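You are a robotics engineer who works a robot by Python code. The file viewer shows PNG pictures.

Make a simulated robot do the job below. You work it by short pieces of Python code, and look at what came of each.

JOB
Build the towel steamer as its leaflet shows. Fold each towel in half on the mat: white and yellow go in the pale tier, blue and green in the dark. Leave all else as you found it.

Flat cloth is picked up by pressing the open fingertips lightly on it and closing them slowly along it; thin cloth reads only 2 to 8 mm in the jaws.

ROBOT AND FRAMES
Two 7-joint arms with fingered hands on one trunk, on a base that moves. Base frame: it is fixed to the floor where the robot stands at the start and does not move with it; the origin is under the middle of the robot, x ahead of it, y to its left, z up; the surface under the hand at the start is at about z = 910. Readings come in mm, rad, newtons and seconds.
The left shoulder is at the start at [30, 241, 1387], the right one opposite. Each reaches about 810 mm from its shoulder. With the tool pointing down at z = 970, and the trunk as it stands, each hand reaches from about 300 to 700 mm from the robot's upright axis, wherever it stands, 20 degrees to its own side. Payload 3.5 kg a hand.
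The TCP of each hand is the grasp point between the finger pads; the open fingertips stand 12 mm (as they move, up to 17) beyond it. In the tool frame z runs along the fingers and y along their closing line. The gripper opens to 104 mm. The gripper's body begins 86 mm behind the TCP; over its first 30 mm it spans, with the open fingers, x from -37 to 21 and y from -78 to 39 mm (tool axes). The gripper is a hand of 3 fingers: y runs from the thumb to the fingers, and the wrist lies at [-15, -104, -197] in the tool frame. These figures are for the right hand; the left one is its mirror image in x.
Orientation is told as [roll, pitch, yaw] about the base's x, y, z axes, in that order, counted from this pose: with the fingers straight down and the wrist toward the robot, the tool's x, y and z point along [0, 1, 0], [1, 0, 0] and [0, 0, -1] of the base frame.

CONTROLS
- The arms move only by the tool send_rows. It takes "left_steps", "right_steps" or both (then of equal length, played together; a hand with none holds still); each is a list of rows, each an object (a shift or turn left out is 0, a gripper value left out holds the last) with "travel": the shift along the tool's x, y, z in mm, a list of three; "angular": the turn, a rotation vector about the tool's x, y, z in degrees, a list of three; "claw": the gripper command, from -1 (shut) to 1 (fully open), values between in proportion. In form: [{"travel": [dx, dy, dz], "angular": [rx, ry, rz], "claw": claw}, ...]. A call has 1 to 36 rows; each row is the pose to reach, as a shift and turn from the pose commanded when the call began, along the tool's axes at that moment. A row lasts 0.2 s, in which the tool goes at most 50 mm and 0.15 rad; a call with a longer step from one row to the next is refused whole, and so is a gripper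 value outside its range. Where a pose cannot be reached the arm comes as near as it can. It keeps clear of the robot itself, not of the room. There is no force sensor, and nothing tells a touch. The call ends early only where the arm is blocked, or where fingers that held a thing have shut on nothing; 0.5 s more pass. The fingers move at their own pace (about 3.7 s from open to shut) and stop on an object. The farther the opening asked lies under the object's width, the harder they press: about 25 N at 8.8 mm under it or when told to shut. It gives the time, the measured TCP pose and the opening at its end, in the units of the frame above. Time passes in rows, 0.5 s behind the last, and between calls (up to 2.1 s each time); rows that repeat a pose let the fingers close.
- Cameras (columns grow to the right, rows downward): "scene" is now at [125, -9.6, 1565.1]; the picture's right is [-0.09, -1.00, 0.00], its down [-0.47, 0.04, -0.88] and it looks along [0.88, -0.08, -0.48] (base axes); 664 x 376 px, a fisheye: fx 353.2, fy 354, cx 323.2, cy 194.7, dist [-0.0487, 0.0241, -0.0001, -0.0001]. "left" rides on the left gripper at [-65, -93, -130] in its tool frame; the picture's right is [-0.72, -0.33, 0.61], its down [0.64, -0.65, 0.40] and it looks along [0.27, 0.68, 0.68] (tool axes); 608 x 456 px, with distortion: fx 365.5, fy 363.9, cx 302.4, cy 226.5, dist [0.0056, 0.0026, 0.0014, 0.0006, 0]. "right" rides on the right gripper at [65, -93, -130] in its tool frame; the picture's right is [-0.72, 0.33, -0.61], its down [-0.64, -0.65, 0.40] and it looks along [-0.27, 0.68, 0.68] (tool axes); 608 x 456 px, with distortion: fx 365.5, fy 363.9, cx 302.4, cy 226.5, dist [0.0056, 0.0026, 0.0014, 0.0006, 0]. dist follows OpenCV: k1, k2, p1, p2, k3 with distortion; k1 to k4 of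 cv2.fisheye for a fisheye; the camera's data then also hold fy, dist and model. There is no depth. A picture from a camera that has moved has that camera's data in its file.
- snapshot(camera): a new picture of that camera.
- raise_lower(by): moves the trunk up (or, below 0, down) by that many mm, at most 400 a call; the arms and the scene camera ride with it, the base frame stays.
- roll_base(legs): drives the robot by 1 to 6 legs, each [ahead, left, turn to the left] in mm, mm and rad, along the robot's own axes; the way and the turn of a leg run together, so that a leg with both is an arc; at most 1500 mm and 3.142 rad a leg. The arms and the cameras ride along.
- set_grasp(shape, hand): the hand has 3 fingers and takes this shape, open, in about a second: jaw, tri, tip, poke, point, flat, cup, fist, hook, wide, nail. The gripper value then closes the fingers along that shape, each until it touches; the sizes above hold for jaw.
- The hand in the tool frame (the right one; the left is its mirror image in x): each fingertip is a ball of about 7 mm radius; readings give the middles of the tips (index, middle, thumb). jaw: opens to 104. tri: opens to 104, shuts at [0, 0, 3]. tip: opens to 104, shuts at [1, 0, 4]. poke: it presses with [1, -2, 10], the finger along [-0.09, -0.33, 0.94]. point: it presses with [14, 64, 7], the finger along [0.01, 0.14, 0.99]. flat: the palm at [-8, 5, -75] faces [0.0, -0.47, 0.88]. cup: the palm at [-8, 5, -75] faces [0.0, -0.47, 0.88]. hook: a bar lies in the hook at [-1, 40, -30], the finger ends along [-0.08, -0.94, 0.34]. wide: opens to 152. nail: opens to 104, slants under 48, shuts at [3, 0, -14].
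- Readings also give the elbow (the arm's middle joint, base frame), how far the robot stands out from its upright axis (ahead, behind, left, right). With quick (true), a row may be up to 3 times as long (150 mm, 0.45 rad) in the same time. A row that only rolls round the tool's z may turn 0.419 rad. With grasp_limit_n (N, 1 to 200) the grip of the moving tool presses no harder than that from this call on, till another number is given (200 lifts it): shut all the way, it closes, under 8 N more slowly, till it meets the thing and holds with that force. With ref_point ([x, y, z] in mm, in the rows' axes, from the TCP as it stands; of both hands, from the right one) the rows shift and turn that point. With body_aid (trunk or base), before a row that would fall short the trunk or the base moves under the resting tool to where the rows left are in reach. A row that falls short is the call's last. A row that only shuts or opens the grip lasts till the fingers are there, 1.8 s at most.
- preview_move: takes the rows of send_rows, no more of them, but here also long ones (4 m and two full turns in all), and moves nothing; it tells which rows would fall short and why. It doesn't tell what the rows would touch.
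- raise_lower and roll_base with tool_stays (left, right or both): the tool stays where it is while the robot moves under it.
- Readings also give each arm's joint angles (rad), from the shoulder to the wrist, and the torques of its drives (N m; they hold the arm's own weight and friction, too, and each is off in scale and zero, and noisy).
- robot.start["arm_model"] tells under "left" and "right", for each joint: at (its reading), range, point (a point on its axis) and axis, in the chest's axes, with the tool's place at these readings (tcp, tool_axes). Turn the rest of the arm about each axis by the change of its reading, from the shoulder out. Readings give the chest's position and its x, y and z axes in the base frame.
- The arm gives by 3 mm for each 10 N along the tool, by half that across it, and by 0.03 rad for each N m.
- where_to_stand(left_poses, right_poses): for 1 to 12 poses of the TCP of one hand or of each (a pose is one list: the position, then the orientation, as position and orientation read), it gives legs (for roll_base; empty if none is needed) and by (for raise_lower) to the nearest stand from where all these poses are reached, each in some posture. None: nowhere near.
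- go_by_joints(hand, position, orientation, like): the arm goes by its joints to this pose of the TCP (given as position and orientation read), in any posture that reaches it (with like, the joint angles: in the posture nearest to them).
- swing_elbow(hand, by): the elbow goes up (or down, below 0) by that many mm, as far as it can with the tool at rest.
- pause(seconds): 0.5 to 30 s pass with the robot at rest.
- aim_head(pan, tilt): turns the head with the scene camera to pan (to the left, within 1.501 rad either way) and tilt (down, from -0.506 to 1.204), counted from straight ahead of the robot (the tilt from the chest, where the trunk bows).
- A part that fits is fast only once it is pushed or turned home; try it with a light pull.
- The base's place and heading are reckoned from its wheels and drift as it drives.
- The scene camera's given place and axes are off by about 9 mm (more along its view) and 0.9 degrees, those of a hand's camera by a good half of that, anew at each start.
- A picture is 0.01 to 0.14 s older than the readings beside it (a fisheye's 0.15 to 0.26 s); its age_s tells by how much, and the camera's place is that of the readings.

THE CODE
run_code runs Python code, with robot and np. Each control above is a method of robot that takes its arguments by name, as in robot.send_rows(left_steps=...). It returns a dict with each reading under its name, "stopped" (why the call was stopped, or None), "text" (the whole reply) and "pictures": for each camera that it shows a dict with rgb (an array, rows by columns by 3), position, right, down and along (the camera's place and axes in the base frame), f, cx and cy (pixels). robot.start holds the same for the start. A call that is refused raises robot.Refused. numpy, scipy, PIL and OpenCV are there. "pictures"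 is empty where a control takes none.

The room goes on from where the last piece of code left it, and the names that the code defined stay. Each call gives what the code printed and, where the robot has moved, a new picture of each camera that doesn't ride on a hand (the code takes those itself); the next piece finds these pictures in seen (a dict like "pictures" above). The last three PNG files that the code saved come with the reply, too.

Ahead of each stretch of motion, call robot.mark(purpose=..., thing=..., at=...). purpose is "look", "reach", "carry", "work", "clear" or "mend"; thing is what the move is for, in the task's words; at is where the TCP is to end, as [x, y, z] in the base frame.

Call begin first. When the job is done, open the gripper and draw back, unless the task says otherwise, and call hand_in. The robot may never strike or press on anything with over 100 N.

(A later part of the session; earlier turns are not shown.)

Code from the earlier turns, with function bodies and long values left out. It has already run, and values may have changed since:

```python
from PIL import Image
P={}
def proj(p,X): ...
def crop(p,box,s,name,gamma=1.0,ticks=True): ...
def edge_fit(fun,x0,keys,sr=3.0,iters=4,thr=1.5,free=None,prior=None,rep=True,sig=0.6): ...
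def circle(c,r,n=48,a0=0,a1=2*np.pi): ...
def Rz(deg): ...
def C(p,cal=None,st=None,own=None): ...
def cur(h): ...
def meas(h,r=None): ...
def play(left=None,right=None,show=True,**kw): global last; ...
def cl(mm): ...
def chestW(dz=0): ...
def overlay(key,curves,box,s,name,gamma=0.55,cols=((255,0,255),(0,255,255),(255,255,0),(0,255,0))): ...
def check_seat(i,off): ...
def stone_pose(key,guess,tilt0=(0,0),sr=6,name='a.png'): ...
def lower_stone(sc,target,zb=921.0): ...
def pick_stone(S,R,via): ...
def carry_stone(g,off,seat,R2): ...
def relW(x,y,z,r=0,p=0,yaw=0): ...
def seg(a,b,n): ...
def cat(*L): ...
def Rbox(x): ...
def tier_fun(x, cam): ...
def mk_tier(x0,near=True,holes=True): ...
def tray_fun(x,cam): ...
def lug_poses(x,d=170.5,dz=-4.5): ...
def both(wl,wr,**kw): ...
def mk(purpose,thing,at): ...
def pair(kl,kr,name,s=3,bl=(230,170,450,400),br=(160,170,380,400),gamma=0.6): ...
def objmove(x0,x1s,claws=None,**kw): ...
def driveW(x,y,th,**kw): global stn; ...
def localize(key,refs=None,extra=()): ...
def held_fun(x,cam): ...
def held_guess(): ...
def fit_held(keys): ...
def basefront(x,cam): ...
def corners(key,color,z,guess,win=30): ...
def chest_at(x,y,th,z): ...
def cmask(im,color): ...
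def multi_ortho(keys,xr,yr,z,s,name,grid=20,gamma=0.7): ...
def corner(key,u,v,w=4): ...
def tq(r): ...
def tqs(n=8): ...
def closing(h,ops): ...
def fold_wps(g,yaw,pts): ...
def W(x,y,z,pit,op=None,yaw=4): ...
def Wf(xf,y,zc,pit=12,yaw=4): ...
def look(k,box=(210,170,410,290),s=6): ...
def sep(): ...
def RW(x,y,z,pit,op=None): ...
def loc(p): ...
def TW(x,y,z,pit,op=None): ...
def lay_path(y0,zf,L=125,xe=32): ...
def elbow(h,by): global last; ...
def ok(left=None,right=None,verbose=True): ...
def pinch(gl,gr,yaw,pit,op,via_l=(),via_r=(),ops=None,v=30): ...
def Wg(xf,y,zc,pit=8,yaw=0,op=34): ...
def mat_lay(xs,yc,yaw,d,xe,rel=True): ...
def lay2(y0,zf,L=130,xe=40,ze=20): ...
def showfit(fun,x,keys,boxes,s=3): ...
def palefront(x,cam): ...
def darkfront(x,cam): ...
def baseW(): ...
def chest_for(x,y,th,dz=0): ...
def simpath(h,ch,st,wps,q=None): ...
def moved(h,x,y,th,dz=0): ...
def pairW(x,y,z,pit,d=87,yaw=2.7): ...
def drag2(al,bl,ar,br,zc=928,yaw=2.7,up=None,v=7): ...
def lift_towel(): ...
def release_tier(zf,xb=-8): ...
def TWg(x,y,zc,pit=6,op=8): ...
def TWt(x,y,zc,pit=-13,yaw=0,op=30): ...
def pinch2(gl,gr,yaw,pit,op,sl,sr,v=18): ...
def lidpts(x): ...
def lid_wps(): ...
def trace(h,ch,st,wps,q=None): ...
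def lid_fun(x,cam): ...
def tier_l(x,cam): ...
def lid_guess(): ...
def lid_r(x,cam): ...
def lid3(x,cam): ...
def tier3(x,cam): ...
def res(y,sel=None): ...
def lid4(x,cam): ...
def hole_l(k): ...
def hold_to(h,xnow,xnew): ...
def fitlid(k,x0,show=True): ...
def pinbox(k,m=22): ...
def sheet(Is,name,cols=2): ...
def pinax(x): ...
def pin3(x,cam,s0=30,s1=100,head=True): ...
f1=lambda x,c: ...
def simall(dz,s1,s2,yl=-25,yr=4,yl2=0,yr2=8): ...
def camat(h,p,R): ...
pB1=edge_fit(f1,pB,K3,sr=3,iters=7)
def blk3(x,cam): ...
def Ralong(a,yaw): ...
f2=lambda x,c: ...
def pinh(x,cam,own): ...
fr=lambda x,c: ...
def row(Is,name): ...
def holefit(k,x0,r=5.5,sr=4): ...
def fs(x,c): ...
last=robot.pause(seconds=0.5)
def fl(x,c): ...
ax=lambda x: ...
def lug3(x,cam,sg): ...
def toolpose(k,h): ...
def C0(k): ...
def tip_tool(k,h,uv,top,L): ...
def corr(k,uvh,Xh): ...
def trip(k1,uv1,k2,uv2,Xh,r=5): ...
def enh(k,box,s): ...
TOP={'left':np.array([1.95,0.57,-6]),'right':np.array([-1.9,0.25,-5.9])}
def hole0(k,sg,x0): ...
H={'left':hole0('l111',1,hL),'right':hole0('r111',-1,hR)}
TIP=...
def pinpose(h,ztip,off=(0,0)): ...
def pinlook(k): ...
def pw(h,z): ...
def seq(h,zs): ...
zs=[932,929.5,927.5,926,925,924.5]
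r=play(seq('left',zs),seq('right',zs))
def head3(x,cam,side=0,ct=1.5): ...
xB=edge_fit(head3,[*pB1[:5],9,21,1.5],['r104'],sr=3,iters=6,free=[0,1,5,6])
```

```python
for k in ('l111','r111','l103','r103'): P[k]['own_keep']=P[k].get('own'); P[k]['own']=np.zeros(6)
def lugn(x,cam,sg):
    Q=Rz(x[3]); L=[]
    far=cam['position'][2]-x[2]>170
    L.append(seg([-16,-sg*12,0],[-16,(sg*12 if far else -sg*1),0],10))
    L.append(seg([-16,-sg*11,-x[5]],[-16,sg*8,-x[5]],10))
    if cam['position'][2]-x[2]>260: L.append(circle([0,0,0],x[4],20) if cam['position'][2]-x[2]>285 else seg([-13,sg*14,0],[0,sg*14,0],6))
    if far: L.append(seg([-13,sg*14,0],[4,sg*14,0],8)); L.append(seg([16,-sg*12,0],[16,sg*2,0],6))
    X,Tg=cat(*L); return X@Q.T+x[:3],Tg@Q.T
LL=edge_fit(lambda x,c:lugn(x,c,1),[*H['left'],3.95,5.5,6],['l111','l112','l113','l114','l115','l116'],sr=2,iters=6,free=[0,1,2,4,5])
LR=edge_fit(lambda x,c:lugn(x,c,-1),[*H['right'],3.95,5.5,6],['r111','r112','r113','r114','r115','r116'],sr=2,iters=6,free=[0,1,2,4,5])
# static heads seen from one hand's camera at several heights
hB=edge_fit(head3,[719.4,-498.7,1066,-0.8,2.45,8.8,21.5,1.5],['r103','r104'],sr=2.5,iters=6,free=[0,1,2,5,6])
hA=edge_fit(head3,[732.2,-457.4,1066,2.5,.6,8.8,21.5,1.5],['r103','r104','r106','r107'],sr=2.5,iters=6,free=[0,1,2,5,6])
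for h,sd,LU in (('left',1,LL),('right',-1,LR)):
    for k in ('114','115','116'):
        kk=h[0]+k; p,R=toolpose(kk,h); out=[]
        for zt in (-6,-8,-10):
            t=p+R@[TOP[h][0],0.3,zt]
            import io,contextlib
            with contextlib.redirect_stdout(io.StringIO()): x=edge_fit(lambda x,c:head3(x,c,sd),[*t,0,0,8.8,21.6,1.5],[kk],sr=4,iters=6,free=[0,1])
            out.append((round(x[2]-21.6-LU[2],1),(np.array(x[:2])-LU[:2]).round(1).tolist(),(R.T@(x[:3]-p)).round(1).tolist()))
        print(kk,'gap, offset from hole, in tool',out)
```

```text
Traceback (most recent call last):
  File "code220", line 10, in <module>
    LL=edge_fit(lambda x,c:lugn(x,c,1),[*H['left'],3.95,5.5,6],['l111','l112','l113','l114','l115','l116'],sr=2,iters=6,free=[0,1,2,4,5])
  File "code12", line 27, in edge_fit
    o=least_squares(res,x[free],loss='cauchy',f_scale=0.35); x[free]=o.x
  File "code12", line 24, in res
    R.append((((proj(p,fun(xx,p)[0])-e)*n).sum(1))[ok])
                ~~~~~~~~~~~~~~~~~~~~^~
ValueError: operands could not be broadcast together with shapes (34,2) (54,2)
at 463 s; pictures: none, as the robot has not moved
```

```python
import io,contextlib
def lugn(x,cam,sg):
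    Q=Rz(x[3]); L=[]; hh=cam['position'][2]-1055
    far=hh>170
    L.append(seg([-16,-sg*12,0],[-16,(sg*12 if far else -sg*1),0],10))
    L.append(seg([-16,-sg*11,-x[5]],[-16,sg*8,-x[5]],10))
    if hh>285: L.append(circle([0,0,0],x[4],20))
    if far: L.append(seg([-13,sg*14,0],[4,sg*14,0],8)); L.append(seg([16,-sg*12,0],[16,sg*2,0],6))
    X,Tg=cat(*L); return X@Q.T+x[:3],Tg@Q.T
LL=edge_fit(lambda x,c:lugn(x,c,1),[*H['left'],3.95,5.5,6],['l111','l112','l113','l114','l115','l116'],sr=2,iters=6,free=[0,1,2,4,5])
LR=edge_fit(lambda x,c:lugn(x,c,-1),[*H['right'],3.95,5.5,6],['r111','r112','r113','r114','r115','r116'],sr=2,iters=6,free=[0,1,2,4,5])
hB=edge_fit(head3,[719.4,-498.7,1066,-0.8,2.45,8.8,21.5,1.5],['r103','r104'],sr=2.5,iters=6,free=[0,1,2,5,6])
hA=edge_fit(head3,[732.2,-457.4,1066,2.5,.6,8.8,21.5,1.5],['r103','r104','r106','r107'],sr=2.5,iters=6,free=[0,1,2,5,6])
for h,sd,LU in (('left',1,LL),('right',-1,LR)):
    for k in ('114','115','116'):
        kk=h[0]+k; p,R=toolpose(kk,h); out=[]
        for zt in (-6,-8,-10):
            t=p+R@[TOP[h][0],0.3,zt]
            with contextlib.redirect_stdout(io.StringIO()): x=edge_fit(lambda x,c:head3(x,c,sd),[*t,0,0,8.8,21.6,1.5],[kk],sr=4,iters=6,free=[0,1])
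            out.append((round(float(x[2]-21.6-LU[2]),1),(np.array(x[:2])-LU[:2]).round(1).tolist(),(R.T@(x[:3]-p)).round(1).tolist()))
        print(kk,'gap, offset from hole, in tool',out)
row([overlay('l116',[lugn(LL,C('l116'),1)[0]],(270,250,400,380),7,None,0.6),overlay('r116',[lugn(LR,C('r116'),-1)[0]],(210,250,340,380),7,None,0.6)],'a.png')
```

```text
fit [388.69, -209.3, 1060.61, 3.95, 5.15, 8.91] n 182 med 0.22
fit [413.17, -546.39, 1057.66, 3.95, 5.66, 7.23] n 175 med 0.12
fit [719.28, -498.62, 1066.31, -0.8, 2.45, 8.71, 21.08, 1.5] n 73 med 0.15
fit [732.27, -457.51, 1066.2, 2.5, 0.6, 8.81, 20.98, 1.5] n 145 med 0.22
l114 gap, offset from hole, in tool [(35.9, [2.3, 2.8], [3.7, 1.1, -6.0]), (37.9, [0.6, 1.9], [2.8, -0.5, -8.0]), (39.9, [-1.0, 1.1], [1.9, -2.0, -10.0])]
l115 gap, offset from hole, in tool [(0.3, [2.5, 2.7], [3.5, 1.2, -6.0]), (2.3, [0.3, 1.4], [2.2, -0.8, -8.0]), (4.3, [-1.5, 0.4], [1.1, -2.6, -10.0])]
numpy/_core/fromnumeric.py:3860: RuntimeWarning: Mean of empty slice.
  return _methods._mean(a, axis=axis, dtype=dtype,
numpy/_core/_methods.py:144: RuntimeWarning: invalid value encountered in scalar divide
  ret = ret.dtype.type(ret / rcount)
l116 gap, offset from hole, in tool [(-5.5, [-101.2, -63.9], [-67.0, -100.4, -8.1]), (-3.5, [3.0, 3.2], [4.1, 1.1, -8.0]), (-1.5, [1.4, 2.4], [3.2, -0.4, -10.0])]
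r114 gap, offset from hole, in tool [(39.3, [1.0, -1.0], [-2.2, 0.1, -6.0]), (41.3, [-0.8, -0.3], [-1.4, -1.6, -8.0]), (43.3, [-2.9, 1.0], [0.1, -3.5, -10.1])]
r115 gap, offset from hole, in tool [(2.8, [0.8, -0.9], [-2.1, 0.2, -6.0]), (4.8, [-1.0, -0.1], [-1.1, -1.5, -8.0]), (6.8, [-2.3, 0.5], [-0.3, -2.7, -10.0])]
r116 gap, offset from hole, in tool [(-2.5, [2.4, -1.3], [-2.9, 1.2, -6.0]), (-0.5, [0.4, -0.4], [-1.8, -0.6, -8.0]), (1.5, [-1.6, 0.5], [-0.6, -2.4, -10.1])]
at 463 s; pictures: a.png
```

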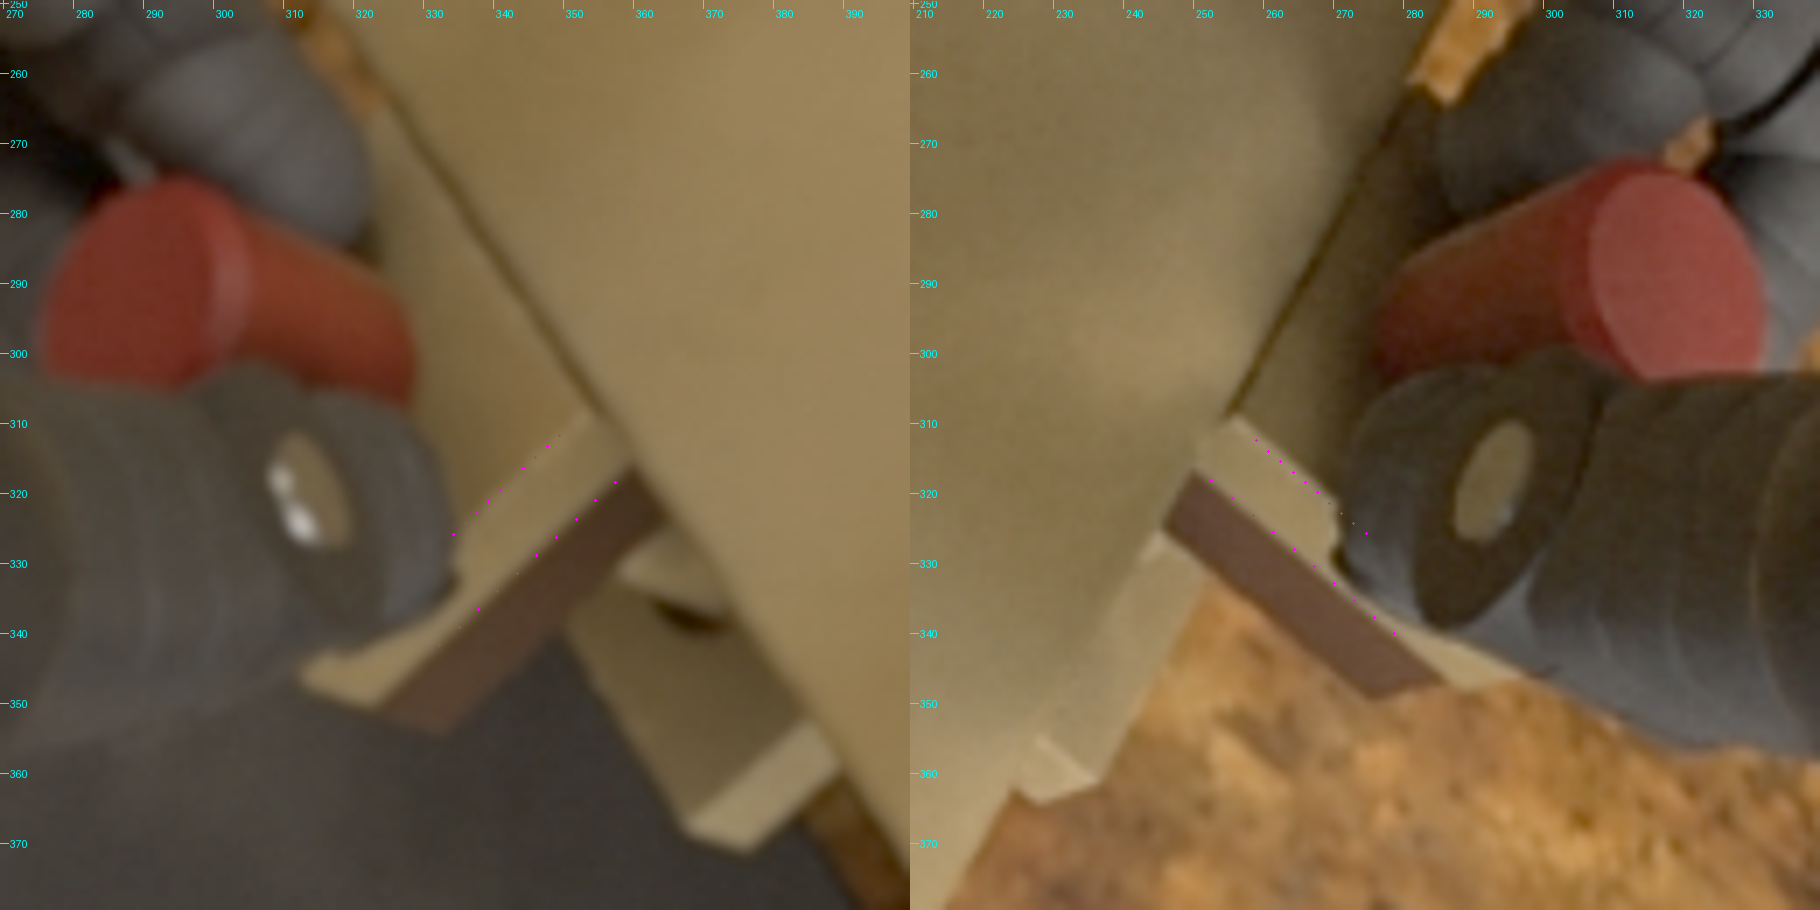

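```python
def up(h,dz,op): 
    p,R,c=cur(h); return (p+[0,0,dz],R,c if op is None else cl(op))
mk('clear','pins',cur('right')[0]+[0,0,50])
rows={h:[up(h,3.8,None),up(h,3.8,42),up(h,10,44),up(h,24,48),up(h,40,52),up(h,48,56)] for h in ('left','right')}
r=play(rows['left'],rows['right']); tq(r)
pinlook('117')
pair('l117','r117','a.png',5,(270,240,440,400),(170,240,340,400),0.7)
```

```text
t 465.9 stopped: None
  left W [ 389.86 -210.34 1115.  ] [-0.1 -0.9 -2.2] open 55.0 elbow [71.0, -27.0, 1260.0] q [0.274, 0.784, -0.576, 2.152, 0.401, -1.314, 0.714]
  right W [ 413.71 -544.92 1114.8 ] [-0.  -0.9  6.2] open 54.7 elbow [206.9, -845.0, 1268.0] q [0.679, 0.569, -1.131, 2.077, 0.248, -1.534, 1.159]
  tq [8.93, 4.88, 4.78, 3.11, -0.38, 0.49, -0.09] [8.5, -0.36, 3.57, 4.01, -0.54, 0.19, 0.01]
at 466 s; pictures: scene, b.png, a.png
```

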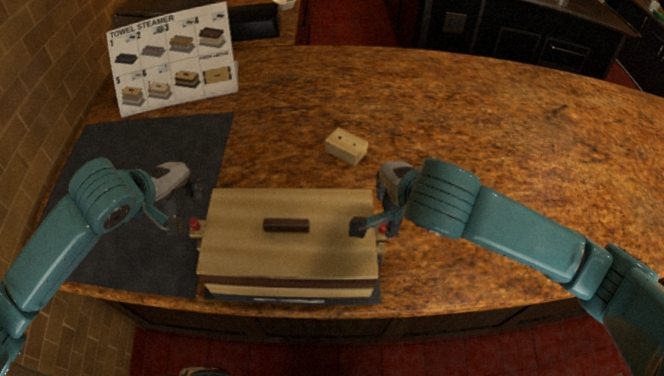

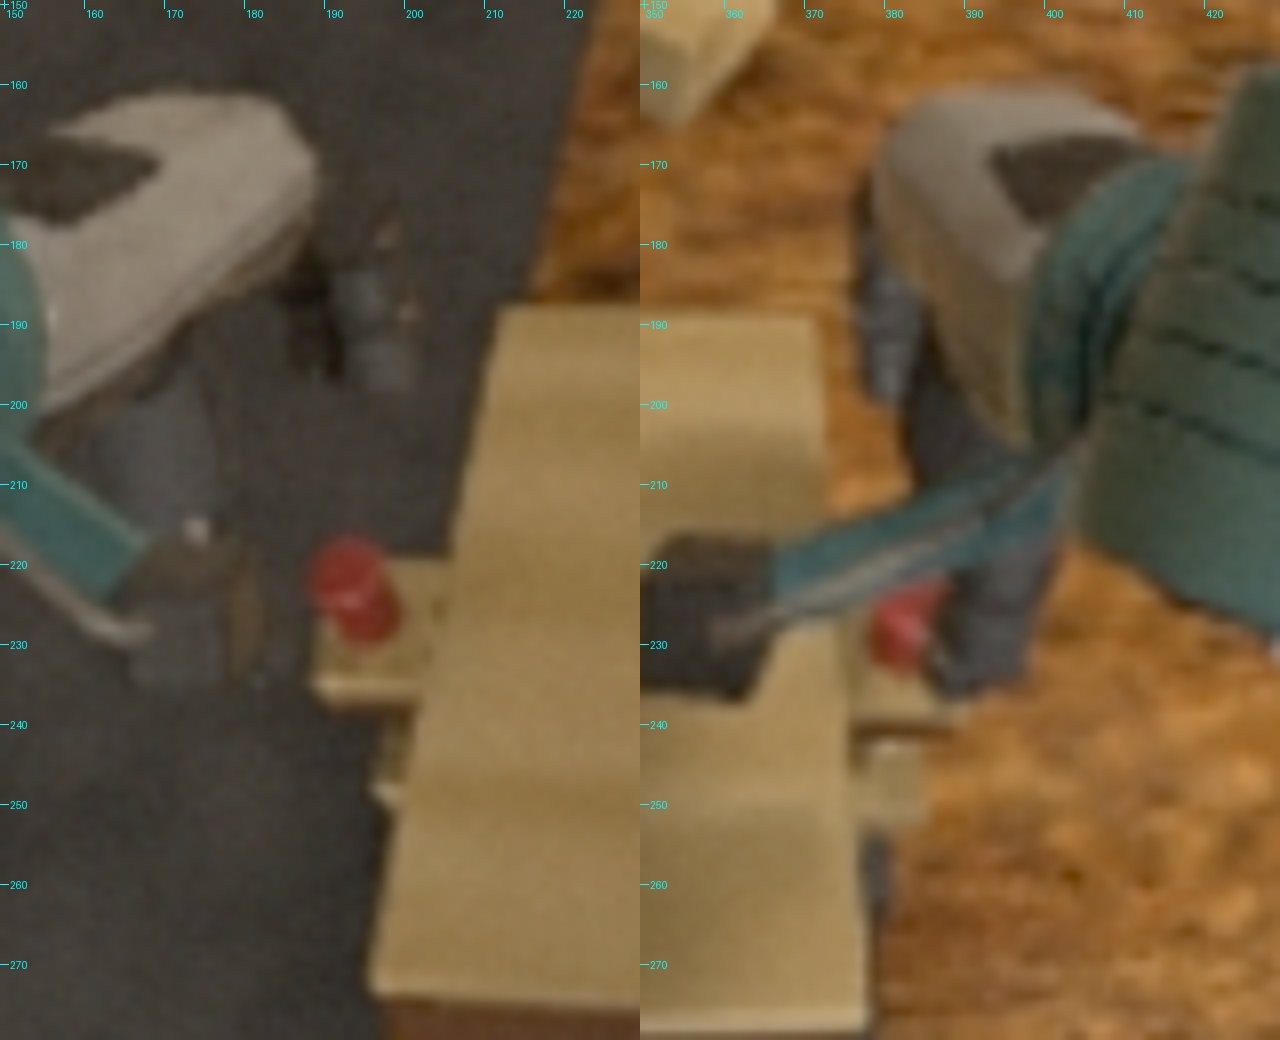

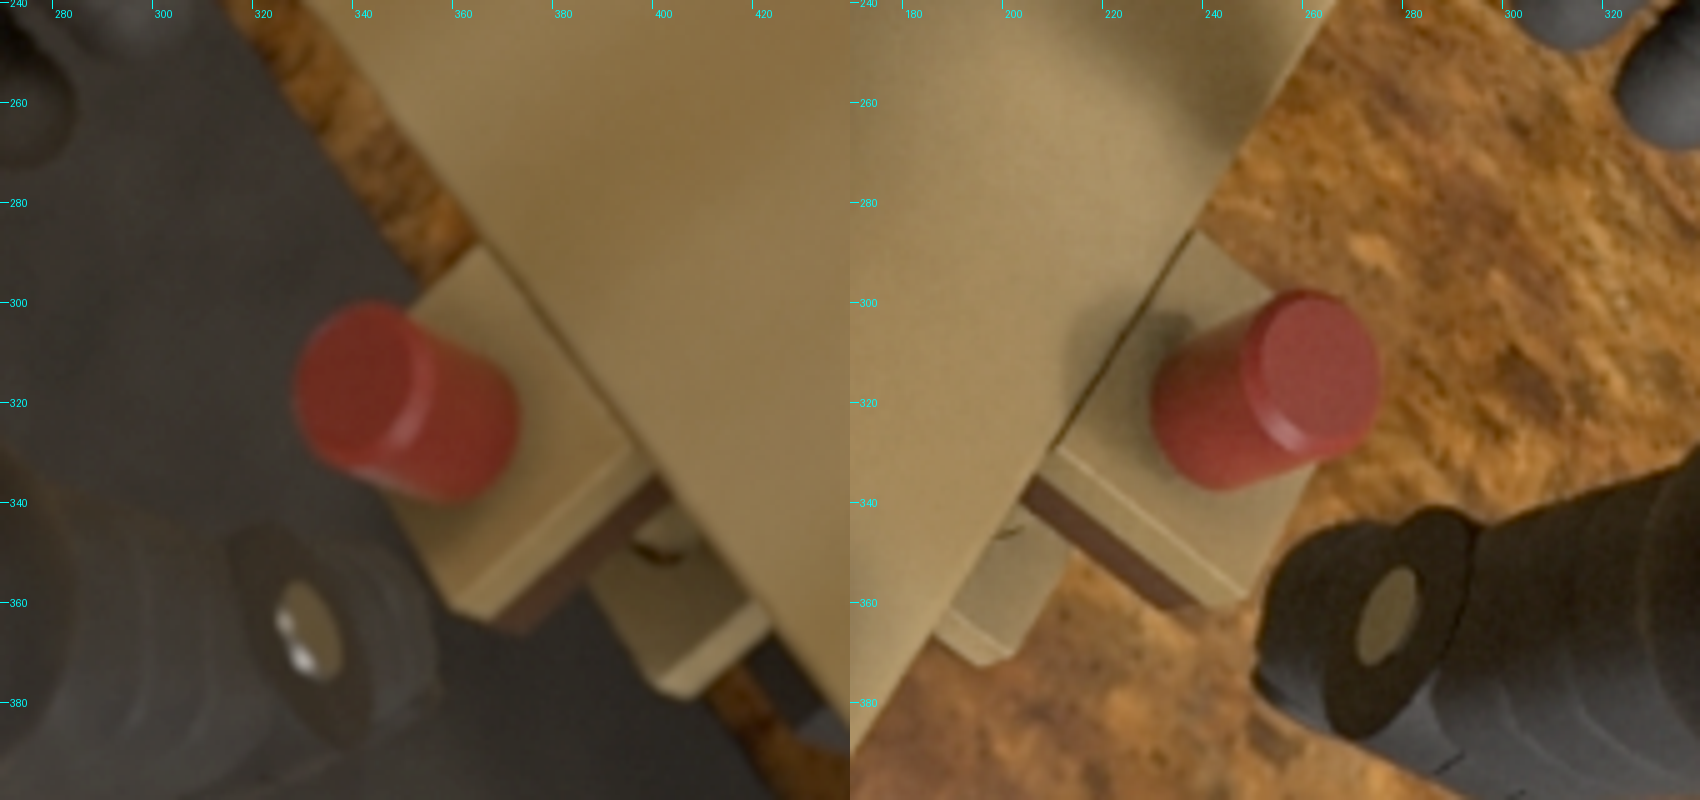

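```python
for h,Hh,ws in (('right',H['right'],[W(380,-720,1100,0,70,30),W(400,-700,1100,0,70,30),W(400,-720,1100,0,70,40),W(390,-690,1110,0,70,25)]),('left',H['left'],[W(340,-40,1100,0,70,-22),W(360,-55,1100,0,70,-22),W(355,-35,1100,0,70,-32)])):
    for w in ws:
        c=camat(h,w[0],w[1]); pts=np.array([[Hh[0],Hh[1],z] for z in (1079,1058,1003,957,915)])
        print(h,w[0],c['position'].round(),proj(c,pts).round().tolist()); trace(h,chestW(),cur(h),[w])
```

```text
right [380, -720, 1100] [ 262. -710. 1226.] [[195.0, 27.0], [181.0, 51.0], [152.0, 102.0], [134.0, 136.0], [120.0, 161.0]]
right worst 0.1 qmin [ 0.57  0.59 -1.13  2.09  0.26 -1.52  0.64] qmax [ 0.68  1.3  -1.08  2.2   0.69 -0.72  1.15] elbow [ 122. -984. 1270.] [ 218. -840. 1388.]
right [400, -700, 1100] [ 282. -690. 1226.] [[179.0, 50.0], [166.0, 75.0], [137.0, 126.0], [119.0, 159.0], [106.0, 183.0]]
right worst 0.1 qmin [ 0.62  0.59 -1.13  2.08  0.26 -1.52  0.62] qmax [ 0.68  1.2  -1.08  2.16  0.7  -0.79  1.15] elbow [ 141. -971. 1270.] [ 218. -840. 1369.]
right [400, -720, 1100] [ 282. -731. 1226.] [[211.0, 36.0], [197.0, 59.0], [167.0, 108.0], [147.0, 140.0], [132.0, 165.0]]
right worst 0.1 qmin [ 0.64  0.59 -1.17  2.03  0.26 -1.51  0.24] qmax [ 0.69  1.27 -1.09  2.15  0.99 -0.65  1.15] elbow [ 136. -979. 1270.] [ 218. -840. 1388.]
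right [390, -690, 1110] [ 273. -670. 1236.] [[175.0, 74.0], [162.0, 97.0], [134.0, 144.0], [117.0, 175.0], [103.0, 197.0]]
right worst 0.1 qmin [ 0.59  0.59 -1.13  2.09  0.26 -1.52  0.78] qmax [ 0.68  1.19 -1.07  2.21  0.6  -0.91  1.15] elbow [ 140. -969. 1270.] [ 218. -841. 1364.]
left [340, -40, 1100] [ 224.  -67. 1231.] [[425.0, 33.0], [437.0, 57.0], [464.0, 108.0], [481.0, 142.0], [494.0, 167.0]]
left worst 0.1 qmin [-0.03  0.8  -0.57  1.89  0.42 -1.3  -0.07] qmax [ 0.27  1.44 -0.43  2.15  1.32 -0.51  0.7 ] elbow [   3.  -15. 1263.] [  66.   72. 1417.]
left [360, -55, 1100] [ 244.  -82. 1231.] [[439.0, 54.0], [451.0, 78.0], [478.0, 129.0], [494.0, 162.0], [507.0, 187.0]]
left worst 0.1 qmin [ 0.09  0.8  -0.57  1.87  0.42 -1.29 -0.05] qmax [ 0.27  1.32 -0.45  2.14  1.23 -0.64  0.7 ] elbow [  12.  -15. 1263.] [  66.   64. 1386.]
left [355, -35, 1100] [ 236.  -41. 1231.] [[403.0, 38.0], [416.0, 61.0], [445.0, 110.0], [463.0, 142.0], [477.0, 166.0]]
left worst 0.1 qmin [ 0.12  0.8  -0.57  1.75  0.43 -1.29 -0.52] qmax [ 0.27  1.34 -0.48  2.14  1.59 -0.65  0.7 ] elbow [  14.  -15. 1264.] [  66.   66. 1393.]
at 466 s; pictures: none, as the robot has not moved
```

```python
wr=W(395,-695,1112,0,85,26); wl=W(356,-58,1112,0,85,-19)
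mk('clear','steamer',wr[0])
ll,rr=both([wl],[wr])
ok(ll,rr)
r=play(ll,rr)
last=robot.pause(seconds=0.5)
look('118',(160,160,420,320),6)
row([crop(P['l118'],(400,40,560,230),6,None,0.6),crop(P['r118'],(60,40,220,230),6,None,0.6)],'c.png')
```

```text
left elbow wall gap 278 min z 1266
right elbow min z 1272 end [ 140. -971. 1368.]
t 467.5 stopped: None
  left W [ 355.23  -57.81 1112.4 ] [ -0.1  -0.3 -18.7] open 83.5 elbow [11.0, 61.0, 1398.0] q [0.016, 1.365, -0.412, 1.943, 1.152, -0.632, 0.11]
  right W [ 394.19 -695.25 1113.2 ] [-0.  -0.3 26. ] open 84.2 elbow [121.0, -981.0, 1367.0] q [0.576, 1.199, -1.037, 2.183, 0.641, -0.883, 0.726]
at 468 s; pictures: scene, a.png, b.png, c.png
```

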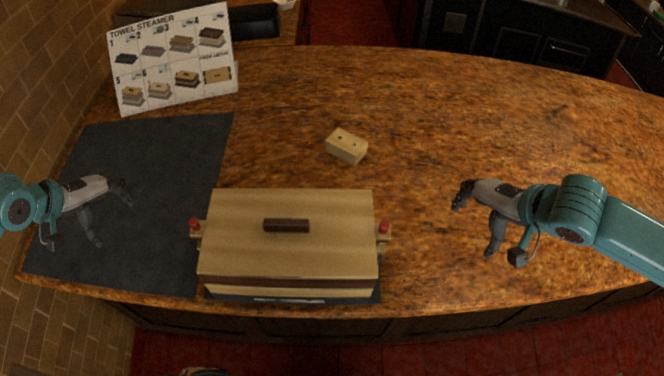

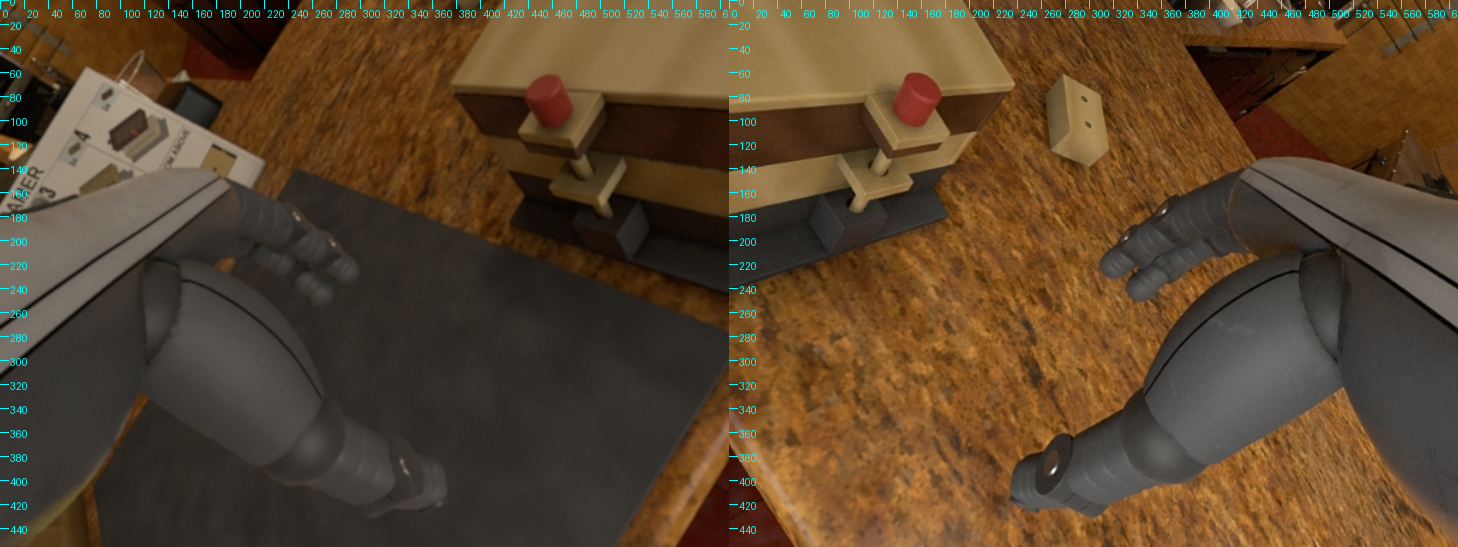

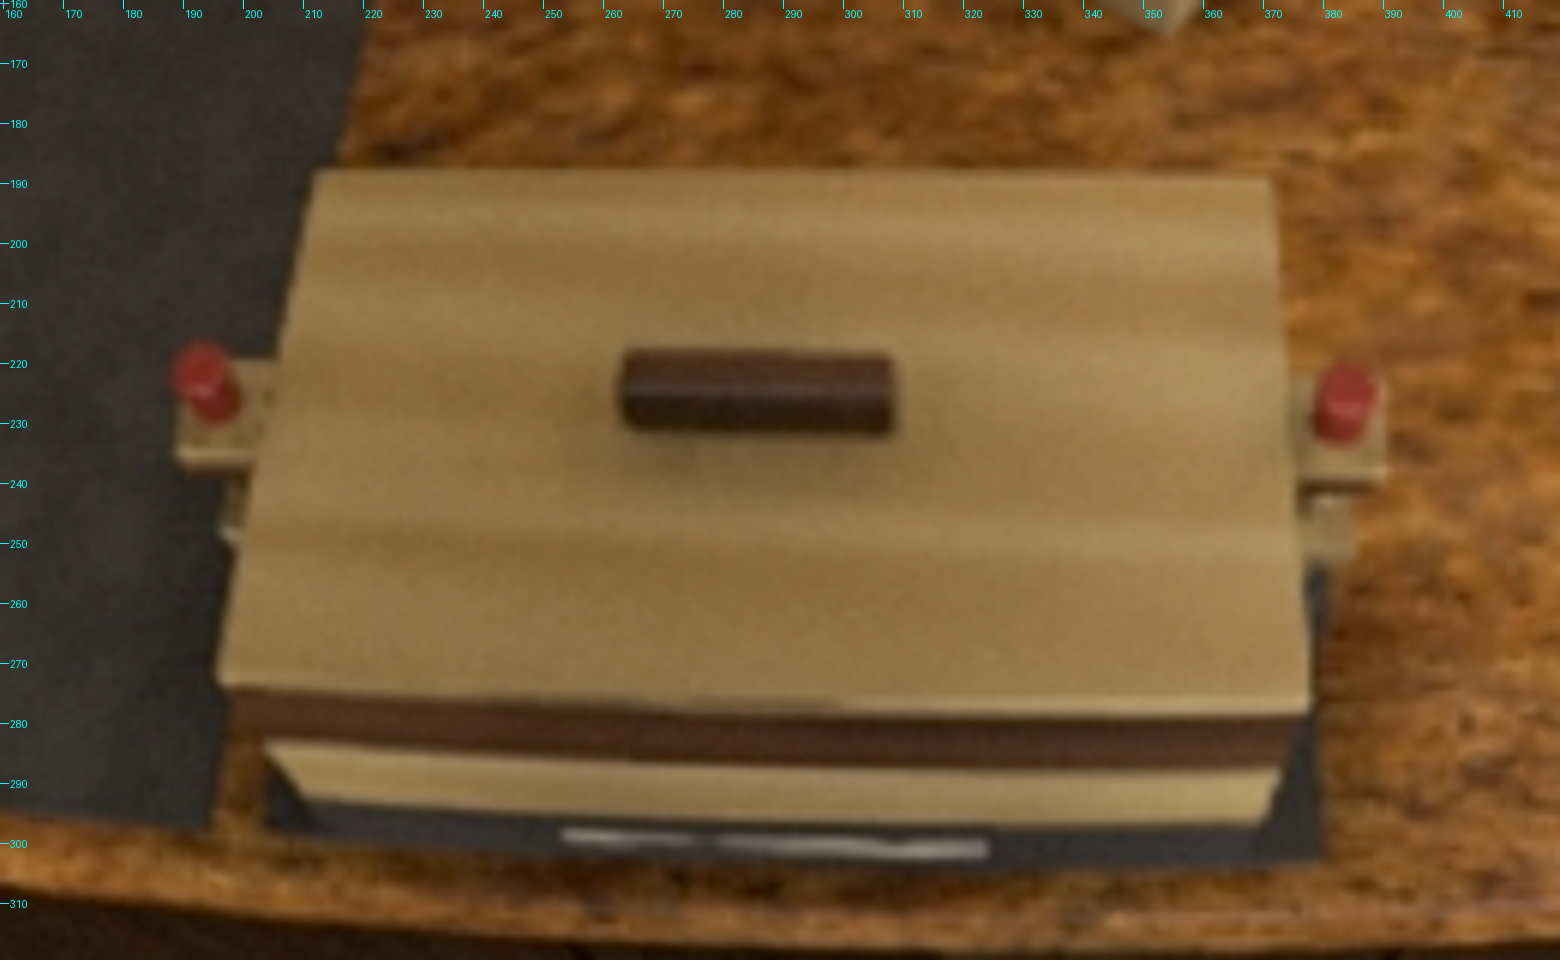

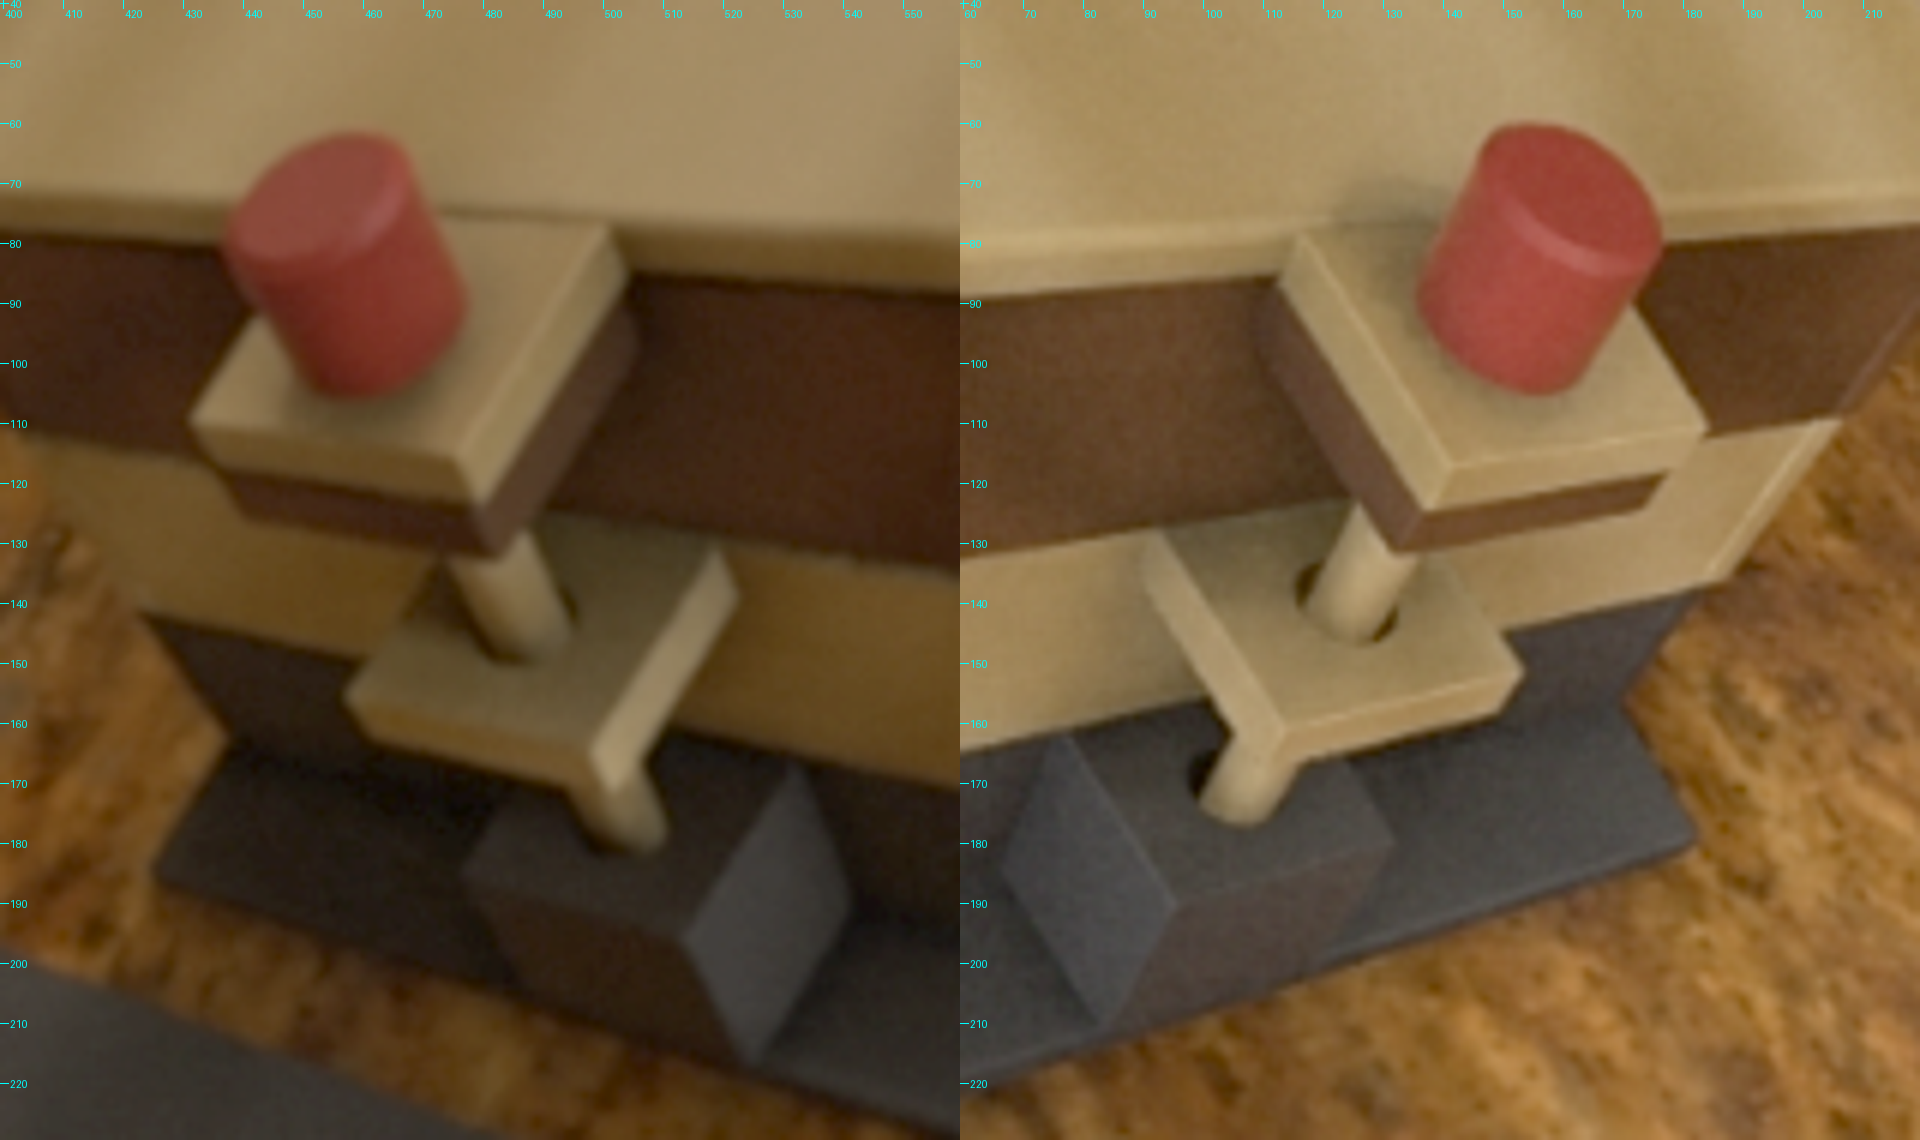

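```python
def lugt(x,cam,sg):
    Q=Rz(x[3]); L=[seg([-16,-sg*12,0],[-16,sg*12,0],12),seg([-14,sg*14,0],[(14 if cam['position'][1]*sg>x[1]*sg else -6),sg*14,0],12)]
    L.append(seg([16,sg*8,0],[16,sg*13,0],5) if cam['position'][1]*sg>x[1]*sg else seg([16,-sg*13,0],[16,-sg*5,0],5))
    X,Tg=cat(*L); return X@Q.T+x[:3],Tg@Q.T
Is=[]
for h,sg in (('left',1),('right',-1)):
    ks=[h[0]+'117',h[0]+'118']
    hd=edge_fit(head3,[H[h][0],H[h][1],1078.5,0,0,8.8,21.1,1.5],ks,sr=5,iters=7,free=[0,1,2,5,6])
    lg=edge_fit(lambda x,c:lugt(x,c,sg),[H[h][0],H[h][1],1057,3.95],ks,sr=3,iters=7,free=[0,1,2])
    print(h,'gap',hd[2]-hd[6]-lg[2],'offset',hd[:2]-lg[:2])
    Is.append(overlay(ks[1],[head3(hd,C(ks[1]))[0],lugt(lg,C(ks[1]),sg)[0]],(425,55,510,135) if sg>0 else (105,55,190,135),11,None,0.6))
row(Is,'a.png')
Image.fromarray(np.vstack([robot.start['pictures']['scene']['rgb'],P['s118']['rgb']])).resize((1328,1504),Image.BICUBIC).save('b.png')
multi_ortho(['s2','s118'],(250,1000),(-750,400),912,1.1,'c.png',100)
```

```text
fit [388.71, -207.01, 1081.02, 0.0, 0.0, 8.9, 20.22, 1.5] n 76 med 0.24
fit [390.03, -208.81, 1058.32, 3.95] n 56 med 0.18
left gap 2.485697345833387 offset [-1.32  1.8 ]
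fit [411.93, -546.23, 1079.81, 0.0, 0.0, 8.75, 20.91, 1.5] n 76 med 0.16
fit [413.82, -547.37, 1058.29, 3.95] n 49 med 0.29
right gap 0.599214758299695 offset [-1.89  1.14]
at 468 s; pictures: a.png, b.png, c.png
```

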